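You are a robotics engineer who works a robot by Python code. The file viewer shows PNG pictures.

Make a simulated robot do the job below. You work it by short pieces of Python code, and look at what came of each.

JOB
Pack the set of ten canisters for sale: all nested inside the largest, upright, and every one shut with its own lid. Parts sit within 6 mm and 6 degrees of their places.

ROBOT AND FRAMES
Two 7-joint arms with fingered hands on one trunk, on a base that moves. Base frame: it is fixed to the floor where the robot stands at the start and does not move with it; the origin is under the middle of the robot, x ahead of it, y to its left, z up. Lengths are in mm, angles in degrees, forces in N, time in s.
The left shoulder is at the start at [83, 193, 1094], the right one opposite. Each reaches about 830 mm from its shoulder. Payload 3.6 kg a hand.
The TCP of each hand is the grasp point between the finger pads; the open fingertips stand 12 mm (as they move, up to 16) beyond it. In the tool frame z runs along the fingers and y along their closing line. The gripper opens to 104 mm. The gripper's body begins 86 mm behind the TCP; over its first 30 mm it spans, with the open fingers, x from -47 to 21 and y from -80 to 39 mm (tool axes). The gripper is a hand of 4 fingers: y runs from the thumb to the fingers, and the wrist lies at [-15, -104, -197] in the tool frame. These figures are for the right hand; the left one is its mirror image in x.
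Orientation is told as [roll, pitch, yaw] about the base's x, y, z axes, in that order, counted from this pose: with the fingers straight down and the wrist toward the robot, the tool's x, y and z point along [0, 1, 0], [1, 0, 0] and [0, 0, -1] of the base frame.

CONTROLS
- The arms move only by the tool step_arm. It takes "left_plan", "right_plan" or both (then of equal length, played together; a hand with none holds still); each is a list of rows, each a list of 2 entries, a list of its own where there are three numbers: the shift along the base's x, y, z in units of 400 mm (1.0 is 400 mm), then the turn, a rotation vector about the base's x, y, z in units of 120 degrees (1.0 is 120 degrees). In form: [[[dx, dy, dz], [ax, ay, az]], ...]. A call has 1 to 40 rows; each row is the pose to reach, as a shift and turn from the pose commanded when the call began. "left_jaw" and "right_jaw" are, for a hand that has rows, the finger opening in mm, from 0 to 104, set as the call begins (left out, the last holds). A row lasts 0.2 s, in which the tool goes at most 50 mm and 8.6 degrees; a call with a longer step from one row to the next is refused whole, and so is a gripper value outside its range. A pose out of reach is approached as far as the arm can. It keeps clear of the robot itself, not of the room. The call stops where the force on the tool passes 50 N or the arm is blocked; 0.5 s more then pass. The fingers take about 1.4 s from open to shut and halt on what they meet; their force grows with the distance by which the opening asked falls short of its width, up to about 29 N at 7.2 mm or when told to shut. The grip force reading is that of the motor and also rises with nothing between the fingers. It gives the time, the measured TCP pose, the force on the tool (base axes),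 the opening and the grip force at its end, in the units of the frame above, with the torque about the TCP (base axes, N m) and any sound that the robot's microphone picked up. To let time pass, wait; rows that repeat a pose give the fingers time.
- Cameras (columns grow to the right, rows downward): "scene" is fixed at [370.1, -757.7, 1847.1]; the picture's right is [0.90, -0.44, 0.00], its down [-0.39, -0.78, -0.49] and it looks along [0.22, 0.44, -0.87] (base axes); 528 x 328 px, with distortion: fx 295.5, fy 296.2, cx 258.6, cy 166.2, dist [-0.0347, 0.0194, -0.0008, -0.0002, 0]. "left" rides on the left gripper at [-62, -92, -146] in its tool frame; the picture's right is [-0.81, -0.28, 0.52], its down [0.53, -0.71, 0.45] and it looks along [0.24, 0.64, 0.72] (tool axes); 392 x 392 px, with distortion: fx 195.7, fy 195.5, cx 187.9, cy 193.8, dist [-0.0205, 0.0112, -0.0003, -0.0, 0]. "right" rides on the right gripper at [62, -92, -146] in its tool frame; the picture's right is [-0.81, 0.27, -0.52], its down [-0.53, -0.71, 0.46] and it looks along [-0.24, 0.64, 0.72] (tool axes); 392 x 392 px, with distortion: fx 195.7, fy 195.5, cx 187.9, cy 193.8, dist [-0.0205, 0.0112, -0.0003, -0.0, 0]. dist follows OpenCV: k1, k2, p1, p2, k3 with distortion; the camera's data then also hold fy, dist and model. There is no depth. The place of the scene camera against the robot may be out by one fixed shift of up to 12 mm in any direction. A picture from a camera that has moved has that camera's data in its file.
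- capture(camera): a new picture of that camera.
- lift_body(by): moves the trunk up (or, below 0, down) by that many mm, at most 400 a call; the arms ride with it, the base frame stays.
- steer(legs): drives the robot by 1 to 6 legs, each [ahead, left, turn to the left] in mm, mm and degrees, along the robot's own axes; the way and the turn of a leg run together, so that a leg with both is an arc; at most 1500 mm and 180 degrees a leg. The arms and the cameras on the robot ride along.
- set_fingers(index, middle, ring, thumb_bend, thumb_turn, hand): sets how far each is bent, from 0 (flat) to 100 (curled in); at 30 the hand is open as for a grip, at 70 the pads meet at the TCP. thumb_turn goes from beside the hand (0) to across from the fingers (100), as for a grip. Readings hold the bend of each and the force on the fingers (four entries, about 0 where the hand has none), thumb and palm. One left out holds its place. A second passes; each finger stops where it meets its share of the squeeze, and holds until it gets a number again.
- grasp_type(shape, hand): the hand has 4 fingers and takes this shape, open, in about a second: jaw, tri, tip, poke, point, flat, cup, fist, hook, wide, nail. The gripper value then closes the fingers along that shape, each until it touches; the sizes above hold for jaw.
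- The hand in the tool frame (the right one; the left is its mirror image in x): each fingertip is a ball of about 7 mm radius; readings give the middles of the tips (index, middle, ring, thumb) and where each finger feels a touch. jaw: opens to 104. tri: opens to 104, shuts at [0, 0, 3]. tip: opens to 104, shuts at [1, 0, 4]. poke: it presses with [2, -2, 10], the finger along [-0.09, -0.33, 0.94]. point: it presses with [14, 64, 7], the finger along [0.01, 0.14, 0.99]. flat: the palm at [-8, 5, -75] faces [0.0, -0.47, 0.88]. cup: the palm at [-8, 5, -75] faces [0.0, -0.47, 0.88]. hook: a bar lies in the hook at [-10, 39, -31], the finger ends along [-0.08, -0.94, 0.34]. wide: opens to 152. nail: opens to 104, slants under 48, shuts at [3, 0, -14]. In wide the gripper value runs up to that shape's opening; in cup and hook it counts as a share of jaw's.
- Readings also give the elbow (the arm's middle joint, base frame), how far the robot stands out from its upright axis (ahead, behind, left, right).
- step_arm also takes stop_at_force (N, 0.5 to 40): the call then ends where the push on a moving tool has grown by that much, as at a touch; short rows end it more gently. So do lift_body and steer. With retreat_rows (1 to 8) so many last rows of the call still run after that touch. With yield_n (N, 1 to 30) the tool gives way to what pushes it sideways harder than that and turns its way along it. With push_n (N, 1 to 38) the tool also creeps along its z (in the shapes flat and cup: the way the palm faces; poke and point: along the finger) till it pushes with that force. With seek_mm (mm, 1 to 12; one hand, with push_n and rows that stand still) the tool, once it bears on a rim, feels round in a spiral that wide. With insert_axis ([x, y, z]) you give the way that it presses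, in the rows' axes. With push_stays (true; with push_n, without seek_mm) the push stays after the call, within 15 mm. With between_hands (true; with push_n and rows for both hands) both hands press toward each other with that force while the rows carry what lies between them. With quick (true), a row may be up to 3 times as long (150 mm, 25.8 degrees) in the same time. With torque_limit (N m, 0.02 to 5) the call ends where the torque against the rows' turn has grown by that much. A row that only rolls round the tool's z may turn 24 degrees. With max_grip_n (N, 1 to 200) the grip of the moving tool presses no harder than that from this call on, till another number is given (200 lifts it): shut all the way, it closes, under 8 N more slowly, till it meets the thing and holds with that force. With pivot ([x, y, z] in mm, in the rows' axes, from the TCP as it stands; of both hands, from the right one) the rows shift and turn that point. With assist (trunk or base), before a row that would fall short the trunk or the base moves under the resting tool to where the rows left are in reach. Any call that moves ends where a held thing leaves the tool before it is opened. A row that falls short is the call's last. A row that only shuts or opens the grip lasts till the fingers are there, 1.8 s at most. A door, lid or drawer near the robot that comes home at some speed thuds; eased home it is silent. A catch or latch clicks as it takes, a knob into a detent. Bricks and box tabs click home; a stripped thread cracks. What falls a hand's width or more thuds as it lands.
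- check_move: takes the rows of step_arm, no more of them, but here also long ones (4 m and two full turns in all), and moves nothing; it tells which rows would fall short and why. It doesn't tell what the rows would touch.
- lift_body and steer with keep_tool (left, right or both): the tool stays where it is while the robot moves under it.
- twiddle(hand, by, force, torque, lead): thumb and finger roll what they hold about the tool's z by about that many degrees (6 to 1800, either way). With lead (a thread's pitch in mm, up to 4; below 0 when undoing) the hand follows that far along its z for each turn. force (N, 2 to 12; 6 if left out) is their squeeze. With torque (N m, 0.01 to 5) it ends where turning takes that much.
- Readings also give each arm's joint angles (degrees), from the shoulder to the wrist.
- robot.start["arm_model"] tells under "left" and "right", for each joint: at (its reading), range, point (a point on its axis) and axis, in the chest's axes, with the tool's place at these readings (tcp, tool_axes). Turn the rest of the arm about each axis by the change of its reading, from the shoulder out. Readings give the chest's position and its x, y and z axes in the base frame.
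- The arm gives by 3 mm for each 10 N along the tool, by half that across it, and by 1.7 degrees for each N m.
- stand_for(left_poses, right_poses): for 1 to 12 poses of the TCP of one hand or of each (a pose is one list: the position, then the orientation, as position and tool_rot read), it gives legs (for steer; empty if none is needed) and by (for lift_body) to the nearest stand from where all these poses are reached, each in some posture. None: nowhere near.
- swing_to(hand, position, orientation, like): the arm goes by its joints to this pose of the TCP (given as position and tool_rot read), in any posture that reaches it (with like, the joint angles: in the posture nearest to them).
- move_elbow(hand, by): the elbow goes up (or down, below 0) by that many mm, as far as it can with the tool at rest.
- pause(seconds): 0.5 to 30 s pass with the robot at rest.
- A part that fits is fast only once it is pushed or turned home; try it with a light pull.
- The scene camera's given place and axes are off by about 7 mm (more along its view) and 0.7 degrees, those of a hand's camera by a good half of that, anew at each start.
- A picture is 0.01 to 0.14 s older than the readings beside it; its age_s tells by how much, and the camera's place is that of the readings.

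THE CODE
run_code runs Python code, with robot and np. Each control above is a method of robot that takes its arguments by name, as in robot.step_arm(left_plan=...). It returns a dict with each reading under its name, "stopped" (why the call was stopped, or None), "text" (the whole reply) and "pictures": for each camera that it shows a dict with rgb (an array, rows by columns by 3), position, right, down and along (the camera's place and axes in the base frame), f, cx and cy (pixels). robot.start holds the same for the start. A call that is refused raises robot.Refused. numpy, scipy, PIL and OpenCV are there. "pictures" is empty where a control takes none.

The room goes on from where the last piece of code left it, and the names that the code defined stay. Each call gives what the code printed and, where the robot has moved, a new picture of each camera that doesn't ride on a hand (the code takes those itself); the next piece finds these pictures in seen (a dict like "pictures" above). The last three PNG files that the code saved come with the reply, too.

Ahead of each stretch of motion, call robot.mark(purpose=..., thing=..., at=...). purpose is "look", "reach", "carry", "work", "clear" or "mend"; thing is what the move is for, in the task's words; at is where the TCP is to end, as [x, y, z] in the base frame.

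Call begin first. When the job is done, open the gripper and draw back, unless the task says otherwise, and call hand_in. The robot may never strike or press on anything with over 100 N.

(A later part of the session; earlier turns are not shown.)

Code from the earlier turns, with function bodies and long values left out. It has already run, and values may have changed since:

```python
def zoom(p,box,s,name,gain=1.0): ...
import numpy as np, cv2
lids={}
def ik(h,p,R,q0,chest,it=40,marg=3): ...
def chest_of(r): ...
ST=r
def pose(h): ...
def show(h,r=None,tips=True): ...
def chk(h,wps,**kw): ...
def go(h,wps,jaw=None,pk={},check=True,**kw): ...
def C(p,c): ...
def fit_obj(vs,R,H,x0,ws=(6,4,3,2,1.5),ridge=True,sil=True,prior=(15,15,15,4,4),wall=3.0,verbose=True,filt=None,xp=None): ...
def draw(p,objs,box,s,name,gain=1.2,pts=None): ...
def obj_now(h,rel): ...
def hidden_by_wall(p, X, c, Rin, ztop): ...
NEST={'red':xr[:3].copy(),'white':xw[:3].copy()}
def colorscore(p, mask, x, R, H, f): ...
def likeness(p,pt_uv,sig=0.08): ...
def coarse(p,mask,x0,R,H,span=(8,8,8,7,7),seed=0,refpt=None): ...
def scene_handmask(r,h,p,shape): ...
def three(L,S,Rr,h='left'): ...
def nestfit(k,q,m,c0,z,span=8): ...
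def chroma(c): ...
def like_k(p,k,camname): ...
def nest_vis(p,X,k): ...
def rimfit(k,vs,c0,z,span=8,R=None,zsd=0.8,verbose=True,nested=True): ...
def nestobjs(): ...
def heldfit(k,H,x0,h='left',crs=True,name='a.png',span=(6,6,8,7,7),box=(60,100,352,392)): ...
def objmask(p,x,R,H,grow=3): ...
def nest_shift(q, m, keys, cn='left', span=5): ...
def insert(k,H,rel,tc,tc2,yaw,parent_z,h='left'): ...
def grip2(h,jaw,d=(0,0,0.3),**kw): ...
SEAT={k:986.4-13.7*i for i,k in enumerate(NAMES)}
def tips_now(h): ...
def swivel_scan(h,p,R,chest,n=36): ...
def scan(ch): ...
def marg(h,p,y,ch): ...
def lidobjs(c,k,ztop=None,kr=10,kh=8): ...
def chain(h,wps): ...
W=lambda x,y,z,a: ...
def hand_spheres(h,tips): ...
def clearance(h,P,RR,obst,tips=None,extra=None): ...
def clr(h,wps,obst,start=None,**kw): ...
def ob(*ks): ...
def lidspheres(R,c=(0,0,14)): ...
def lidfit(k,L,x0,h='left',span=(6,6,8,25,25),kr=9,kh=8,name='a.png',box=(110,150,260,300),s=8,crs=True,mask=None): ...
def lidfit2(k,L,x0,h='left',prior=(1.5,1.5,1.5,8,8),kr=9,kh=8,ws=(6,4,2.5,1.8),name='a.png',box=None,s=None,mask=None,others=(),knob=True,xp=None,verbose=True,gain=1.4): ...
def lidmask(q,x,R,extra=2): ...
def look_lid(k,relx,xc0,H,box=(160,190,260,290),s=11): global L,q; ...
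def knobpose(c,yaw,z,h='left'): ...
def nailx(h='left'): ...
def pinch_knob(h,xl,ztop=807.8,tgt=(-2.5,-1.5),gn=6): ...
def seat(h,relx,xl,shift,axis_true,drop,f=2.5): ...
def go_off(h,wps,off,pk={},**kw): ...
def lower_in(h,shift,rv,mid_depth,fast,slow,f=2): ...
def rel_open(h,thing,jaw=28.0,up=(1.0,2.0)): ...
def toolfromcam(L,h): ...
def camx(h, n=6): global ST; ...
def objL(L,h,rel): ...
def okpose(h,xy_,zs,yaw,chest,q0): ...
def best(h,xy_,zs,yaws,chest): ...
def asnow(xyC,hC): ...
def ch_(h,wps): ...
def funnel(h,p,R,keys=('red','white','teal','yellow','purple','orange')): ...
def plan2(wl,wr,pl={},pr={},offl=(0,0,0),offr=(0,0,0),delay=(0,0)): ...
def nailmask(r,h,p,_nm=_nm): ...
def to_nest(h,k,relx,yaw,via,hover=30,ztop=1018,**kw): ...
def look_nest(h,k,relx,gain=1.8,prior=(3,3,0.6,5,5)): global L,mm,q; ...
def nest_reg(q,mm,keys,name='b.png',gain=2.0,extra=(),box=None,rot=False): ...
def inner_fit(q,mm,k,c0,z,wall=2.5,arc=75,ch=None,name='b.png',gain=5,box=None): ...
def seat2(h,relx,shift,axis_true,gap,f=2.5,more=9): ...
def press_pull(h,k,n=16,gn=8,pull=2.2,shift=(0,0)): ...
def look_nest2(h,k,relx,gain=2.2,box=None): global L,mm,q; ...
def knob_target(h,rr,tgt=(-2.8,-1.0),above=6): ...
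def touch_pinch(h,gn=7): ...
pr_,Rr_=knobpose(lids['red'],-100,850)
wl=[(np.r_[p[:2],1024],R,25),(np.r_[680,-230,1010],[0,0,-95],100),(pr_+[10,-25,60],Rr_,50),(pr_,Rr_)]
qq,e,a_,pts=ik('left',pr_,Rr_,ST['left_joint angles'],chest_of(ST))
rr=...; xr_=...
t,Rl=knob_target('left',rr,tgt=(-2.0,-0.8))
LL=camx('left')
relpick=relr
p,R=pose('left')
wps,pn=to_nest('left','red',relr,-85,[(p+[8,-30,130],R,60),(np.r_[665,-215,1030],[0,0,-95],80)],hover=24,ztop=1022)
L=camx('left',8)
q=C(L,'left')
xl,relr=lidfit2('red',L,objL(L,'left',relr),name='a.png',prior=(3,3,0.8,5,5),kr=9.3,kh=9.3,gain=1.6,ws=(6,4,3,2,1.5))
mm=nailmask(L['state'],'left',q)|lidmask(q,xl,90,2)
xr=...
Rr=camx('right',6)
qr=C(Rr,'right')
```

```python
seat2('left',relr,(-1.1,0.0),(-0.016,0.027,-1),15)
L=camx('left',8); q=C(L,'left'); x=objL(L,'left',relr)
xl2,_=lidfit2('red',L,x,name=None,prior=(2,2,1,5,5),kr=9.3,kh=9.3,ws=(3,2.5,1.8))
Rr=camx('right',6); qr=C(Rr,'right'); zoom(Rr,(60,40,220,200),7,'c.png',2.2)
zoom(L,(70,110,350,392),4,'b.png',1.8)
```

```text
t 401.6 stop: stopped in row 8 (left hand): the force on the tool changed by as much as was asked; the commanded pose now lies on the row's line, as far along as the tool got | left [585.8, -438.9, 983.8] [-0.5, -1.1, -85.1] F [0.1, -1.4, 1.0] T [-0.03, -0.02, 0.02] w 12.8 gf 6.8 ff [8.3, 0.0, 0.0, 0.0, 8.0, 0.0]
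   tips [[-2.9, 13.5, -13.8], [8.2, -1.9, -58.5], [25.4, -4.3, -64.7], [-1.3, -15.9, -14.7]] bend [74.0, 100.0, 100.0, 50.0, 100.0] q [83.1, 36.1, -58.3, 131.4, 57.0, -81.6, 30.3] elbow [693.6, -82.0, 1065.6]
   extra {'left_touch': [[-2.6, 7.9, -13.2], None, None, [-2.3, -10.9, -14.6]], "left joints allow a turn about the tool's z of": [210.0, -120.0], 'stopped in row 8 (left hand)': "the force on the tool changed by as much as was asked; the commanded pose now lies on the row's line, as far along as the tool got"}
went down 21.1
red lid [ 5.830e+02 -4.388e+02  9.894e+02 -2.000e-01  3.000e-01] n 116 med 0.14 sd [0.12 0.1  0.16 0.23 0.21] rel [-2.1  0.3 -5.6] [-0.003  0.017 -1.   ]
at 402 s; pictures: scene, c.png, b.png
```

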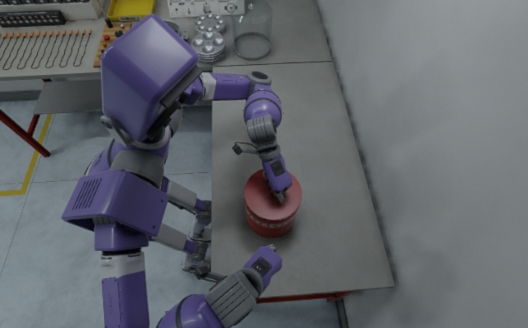

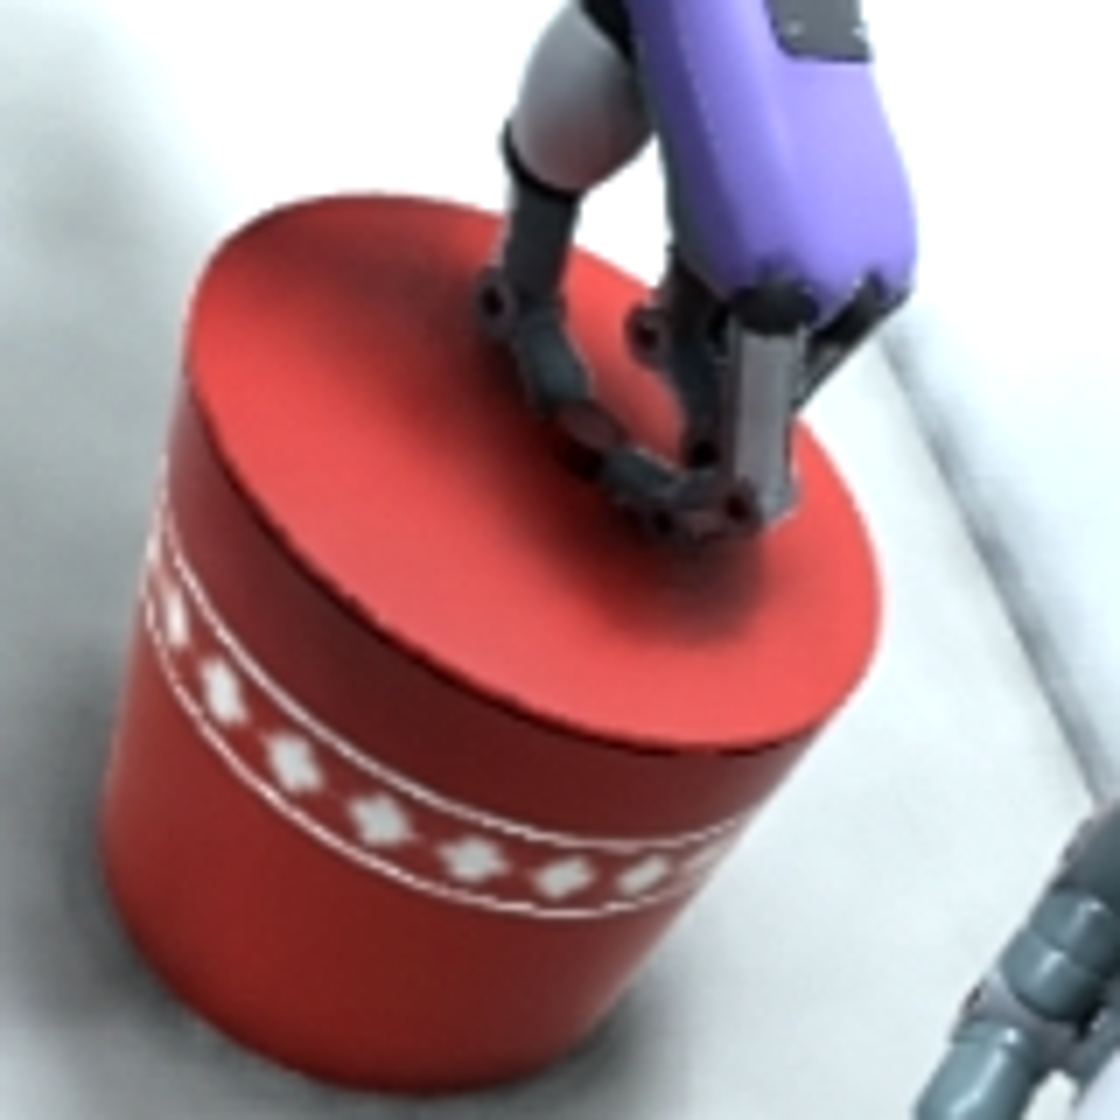

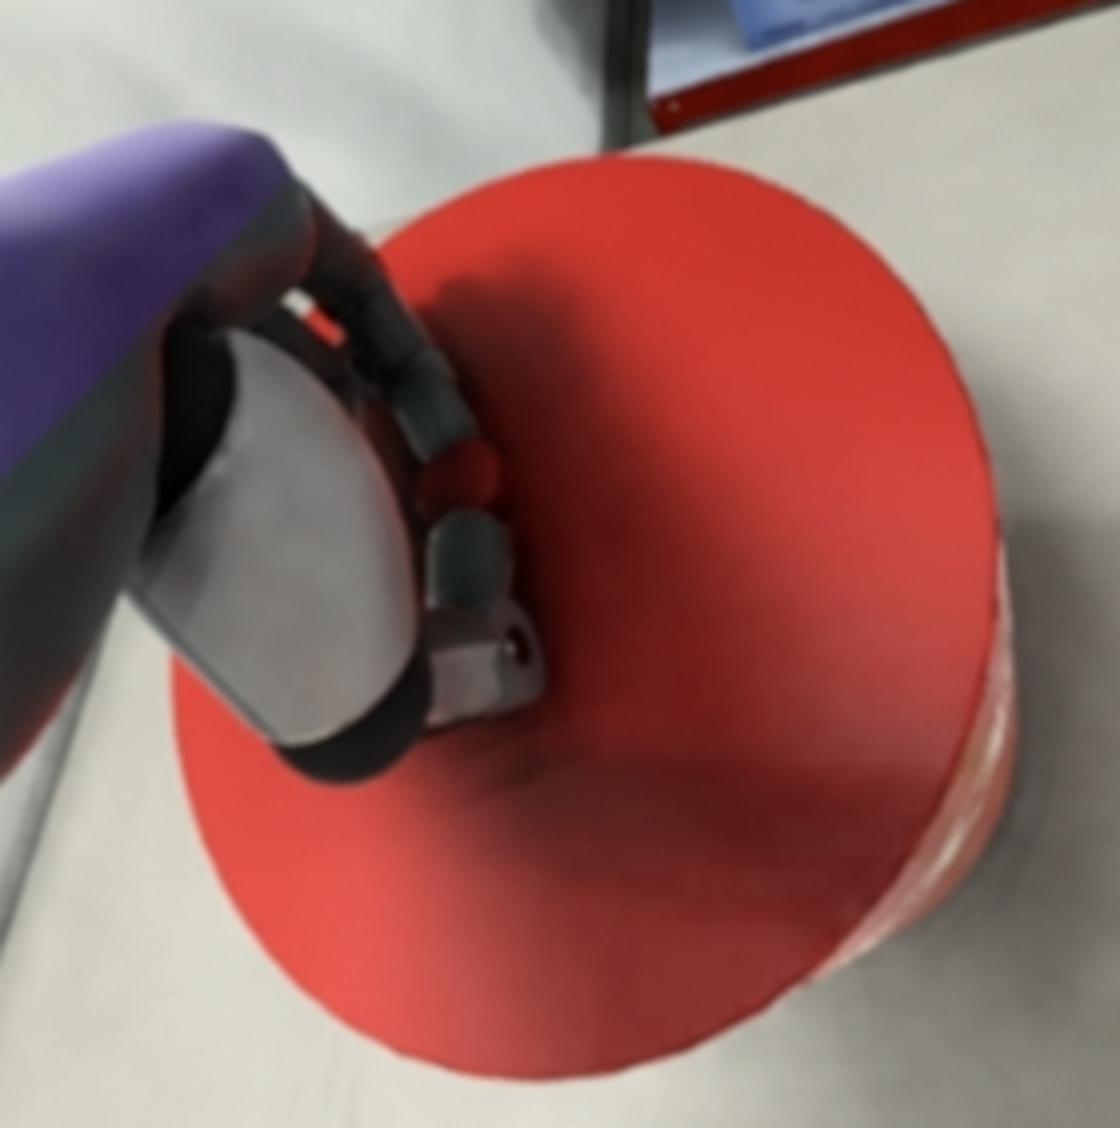

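```python
ok=press_pull('left','red',n=22,gn=8,pull=0.5)
Rr=camx('right',6); zoom(Rr,(60,40,220,200),7,'c.png',2.2)
```

```text
t 402.8 stop: None | left [584.9, -439.8, 981.0] [-0.7, -1.8, -85.0] F [-0.5, 2.9, 20.3] T [0.05, 0.06, -0.05] w 14.4 gf 7.9 ff [18.6, 0.1, 0.0, 0.0, 24.0, 0.1]
   tips [[-2.9, 13.5, -13.8], [8.2, -1.9, -58.5], [25.4, -4.3, -64.7], [-1.8, -14.5, -15.6]] bend [74.0, 100.0, 100.0, 50.0, 100.0] q [82.3, 36.5, -58.2, 131.4, 56.5, -80.6, 29.9] elbow [689.9, -82.3, 1061.9]
   extra {'left_mean force': [0.84, 1.63, 14.94], 'left_touch': [[-3.3, 11.2, -11.0], None, None, [-0.1, -11.6, -10.6]], 'right_mean force': [-0.23, -0.11, -0.04], "left joints allow a turn about the tool's z of": [210.0, -120.0], 'heard': 'snap'}
t 403.7 stop: None | left [585.5, -439.5, 984.4] [-0.7, -1.1, -85.0] F [0.6, 0.7, -2.4] T [-0.04, 0.03, 0.0] w 11.6 gf 7.6 ff [7.4, 0.0, 0.0, 0.0, 8.7, 0.0]
   tips [[-3.2, 12.6, -13.5], [8.2, -1.9, -58.5], [25.4, -4.3, -64.7], [-1.6, -16.4, -14.8]] bend [73.0, 100.0, 100.0, 50.0, 100.0] q [82.9, 36.0, -58.1, 131.3, 57.2, -81.6, 30.3] elbow [692.9, -83.1, 1064.8]
   extra {'left_touch': [[-3.2, 8.1, -12.7], None, None, [-2.1, -10.1, -15.0]], "left joints allow a turn about the tool's z of": [210.0, -120.0]}
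at 404 s; pictures: scene, c.png
```

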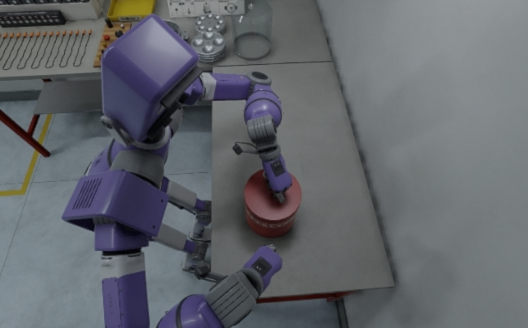

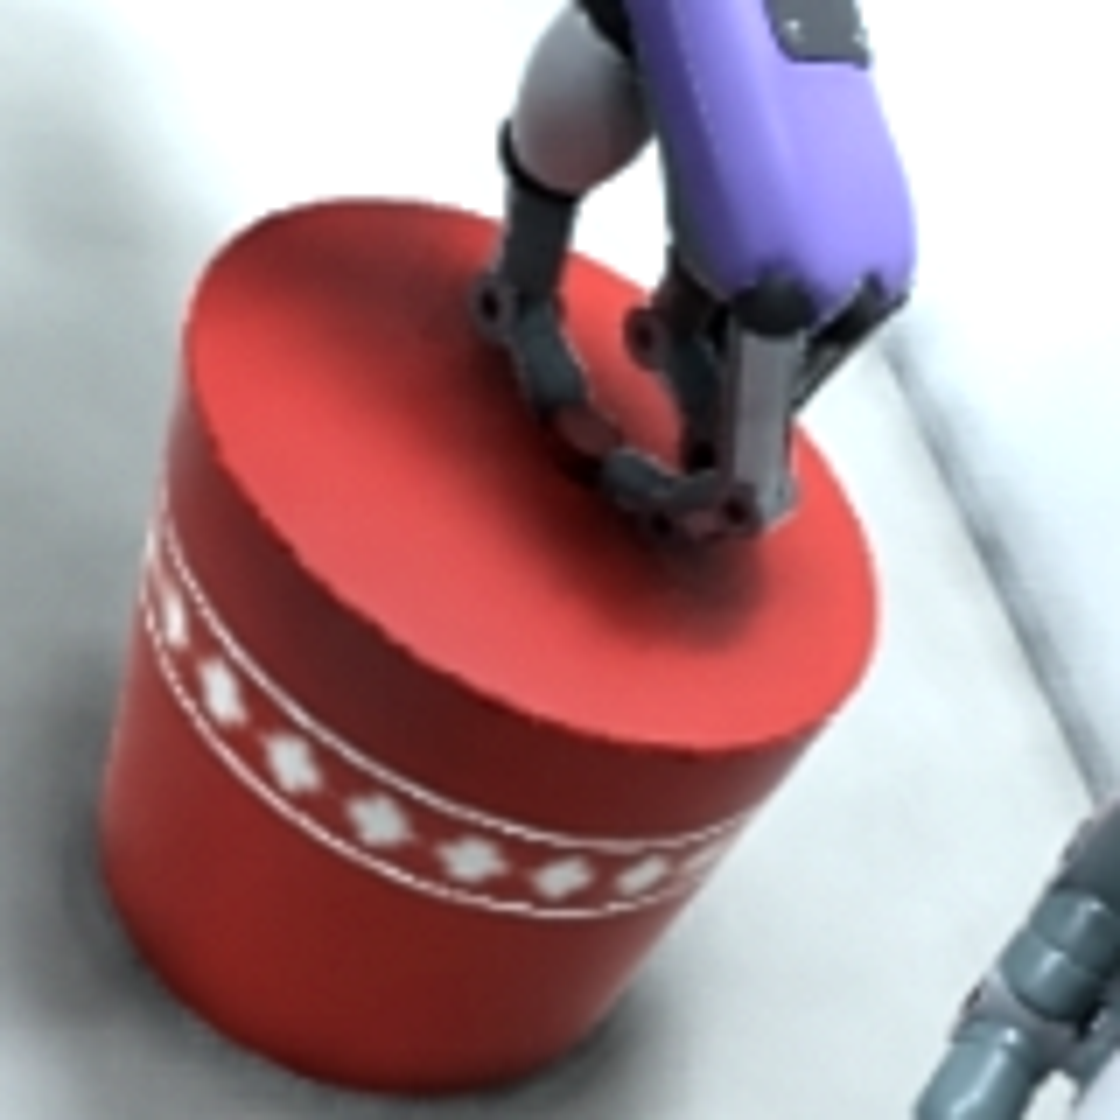

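```python
import inspect
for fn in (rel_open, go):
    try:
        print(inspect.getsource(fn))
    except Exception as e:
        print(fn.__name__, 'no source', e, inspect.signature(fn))
print(pose('left'))
print(pose('right'))
```

```text
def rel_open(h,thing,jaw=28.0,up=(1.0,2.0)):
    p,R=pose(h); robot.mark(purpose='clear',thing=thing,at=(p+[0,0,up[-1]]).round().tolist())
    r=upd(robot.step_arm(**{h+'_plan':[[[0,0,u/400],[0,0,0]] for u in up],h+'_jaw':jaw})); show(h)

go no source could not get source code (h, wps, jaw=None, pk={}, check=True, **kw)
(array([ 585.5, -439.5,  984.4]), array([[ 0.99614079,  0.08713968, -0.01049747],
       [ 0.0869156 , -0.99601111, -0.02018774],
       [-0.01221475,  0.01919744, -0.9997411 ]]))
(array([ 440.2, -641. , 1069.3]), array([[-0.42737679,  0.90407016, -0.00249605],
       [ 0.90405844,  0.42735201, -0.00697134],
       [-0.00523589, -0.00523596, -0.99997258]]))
at 404 s; pictures: none, as the robot has not moved
```

```python
rel_open('left','red lid',jaw=26.0,up=(-0.5,1.0))
robot.mark(purpose='clear',thing='red lid',at=[680,-200,1080])
r=go('left',[(np.r_[586,-440,1050],None,30),(np.r_[680,-200,1080],[0,0,-85])])
show('left')
```

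```text
t 405.1 stop: None | left [585.0, -440.0, 987.6] [-0.7, -1.2, -85.0] F [-0.6, -0.5, 0.3] T [-0.01, 0.01, 0.01] w 26.6 gf 0.0 ff [0.0, 0.0, 0.1, 0.1, 0.1, 0.0]
   tips [[-1.5, 19.5, -13.5], [9.8, -4.2, -48.4], [25.7, -6.8, -55.5], [-2.7, -20.6, -14.2]] bend [71.0, 94.0, 96.0, 50.0, 100.0] q [83.1, 36.0, -57.9, 131.4, 57.3, -81.7, 30.3] elbow [693.2, -84.0, 1067.5]
   extra {"left joints allow a turn about the tool's z of": [210.0, -120.0]}
t 407.4 stop: None | left [680.6, -200.0, 1080.2] [0.1, -0.3, -85.0] F [-0.2, -0.3, 0.3] T [-0.03, 0.0, 0.02] w 26.6 gf 0.1 ff [0.0, 0.1, 0.0, 0.1, 0.0, 0.0]
   tips [[-1.5, 19.5, -13.5], [9.8, -4.2, -48.4], [25.8, -6.0, -54.9], [-2.7, -20.6, -14.2]] bend [71.0, 93.0, 95.0, 50.0, 100.0] q [72.2, 98.0, -31.6, 133.9, 113.0, -60.5, -14.1] elbow [574.6, 171.0, 1231.4]
   extra {"left joints allow a turn about the tool's z of": [180.0, -20.0]}
t 407.4 stop: None | left [680.6, -200.0, 1080.2] [0.1, -0.3, -85.0] F [-0.2, -0.3, 0.3] T [-0.03, 0.0, 0.02] w 26.6 gf 0.1 ff [0.0, 0.1, 0.0, 0.1, 0.0, 0.0]
   tips [[-1.5, 19.5, -13.5], [9.8, -4.2, -48.4], [25.8, -6.0, -54.9], [-2.7, -20.6, -14.2]] bend [71.0, 93.0, 95.0, 50.0, 100.0] q [72.2, 98.0, -31.6, 133.9, 113.0, -60.5, -14.1] elbow [574.6, 171.0, 1231.4]
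   extra {"left joints allow a turn about the tool's z of": [180.0, -20.0]}
at 407 s; pictures: scene
```

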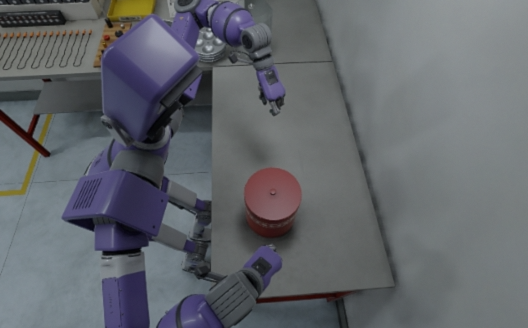

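```python
from PIL import Image
ims=[]
for c in ('scene','left','right'):
    r=robot.capture(camera=c)
    p=r['pictures'][c]
    im=Image.fromarray(np.asarray(p['rgb']).astype(np.uint8))
    if c=='scene':
        im=im.crop((213,140,333,260)).resize((784,784),Image.BICUBIC)
    else:
        im=im.resize((784,784),Image.BICUBIC)
    im.save(f'final_{c}.png')
```

```text
at 407 s; pictures: final_scene.png, final_left.png, final_right.png
```

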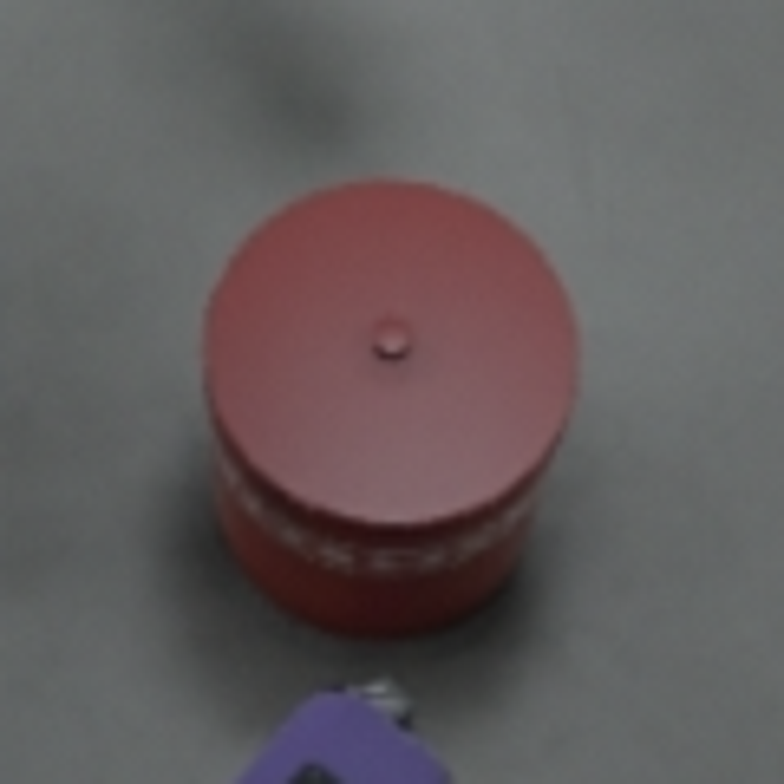

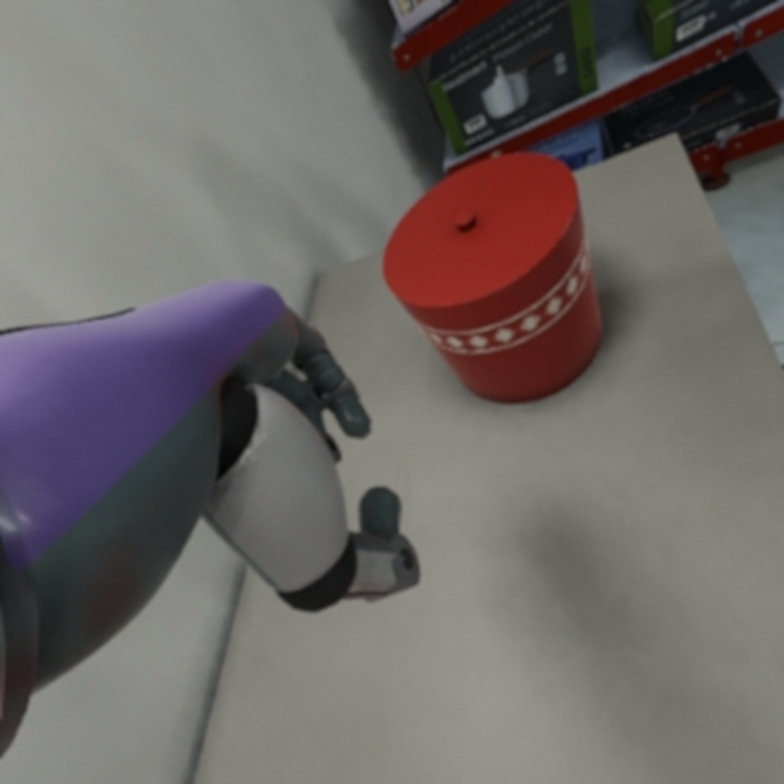

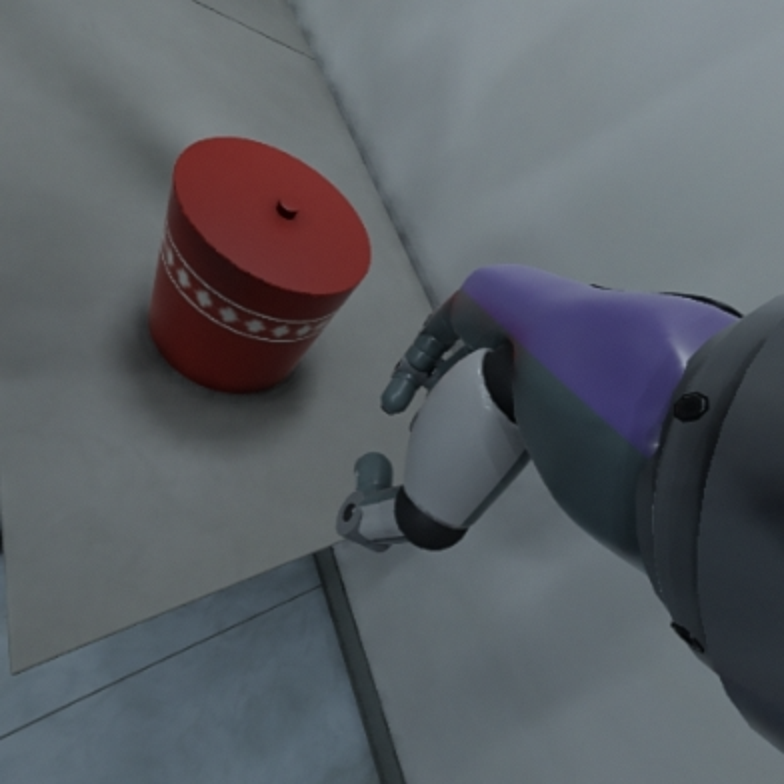

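Request:
hand_in()

```text
Handed in.
```

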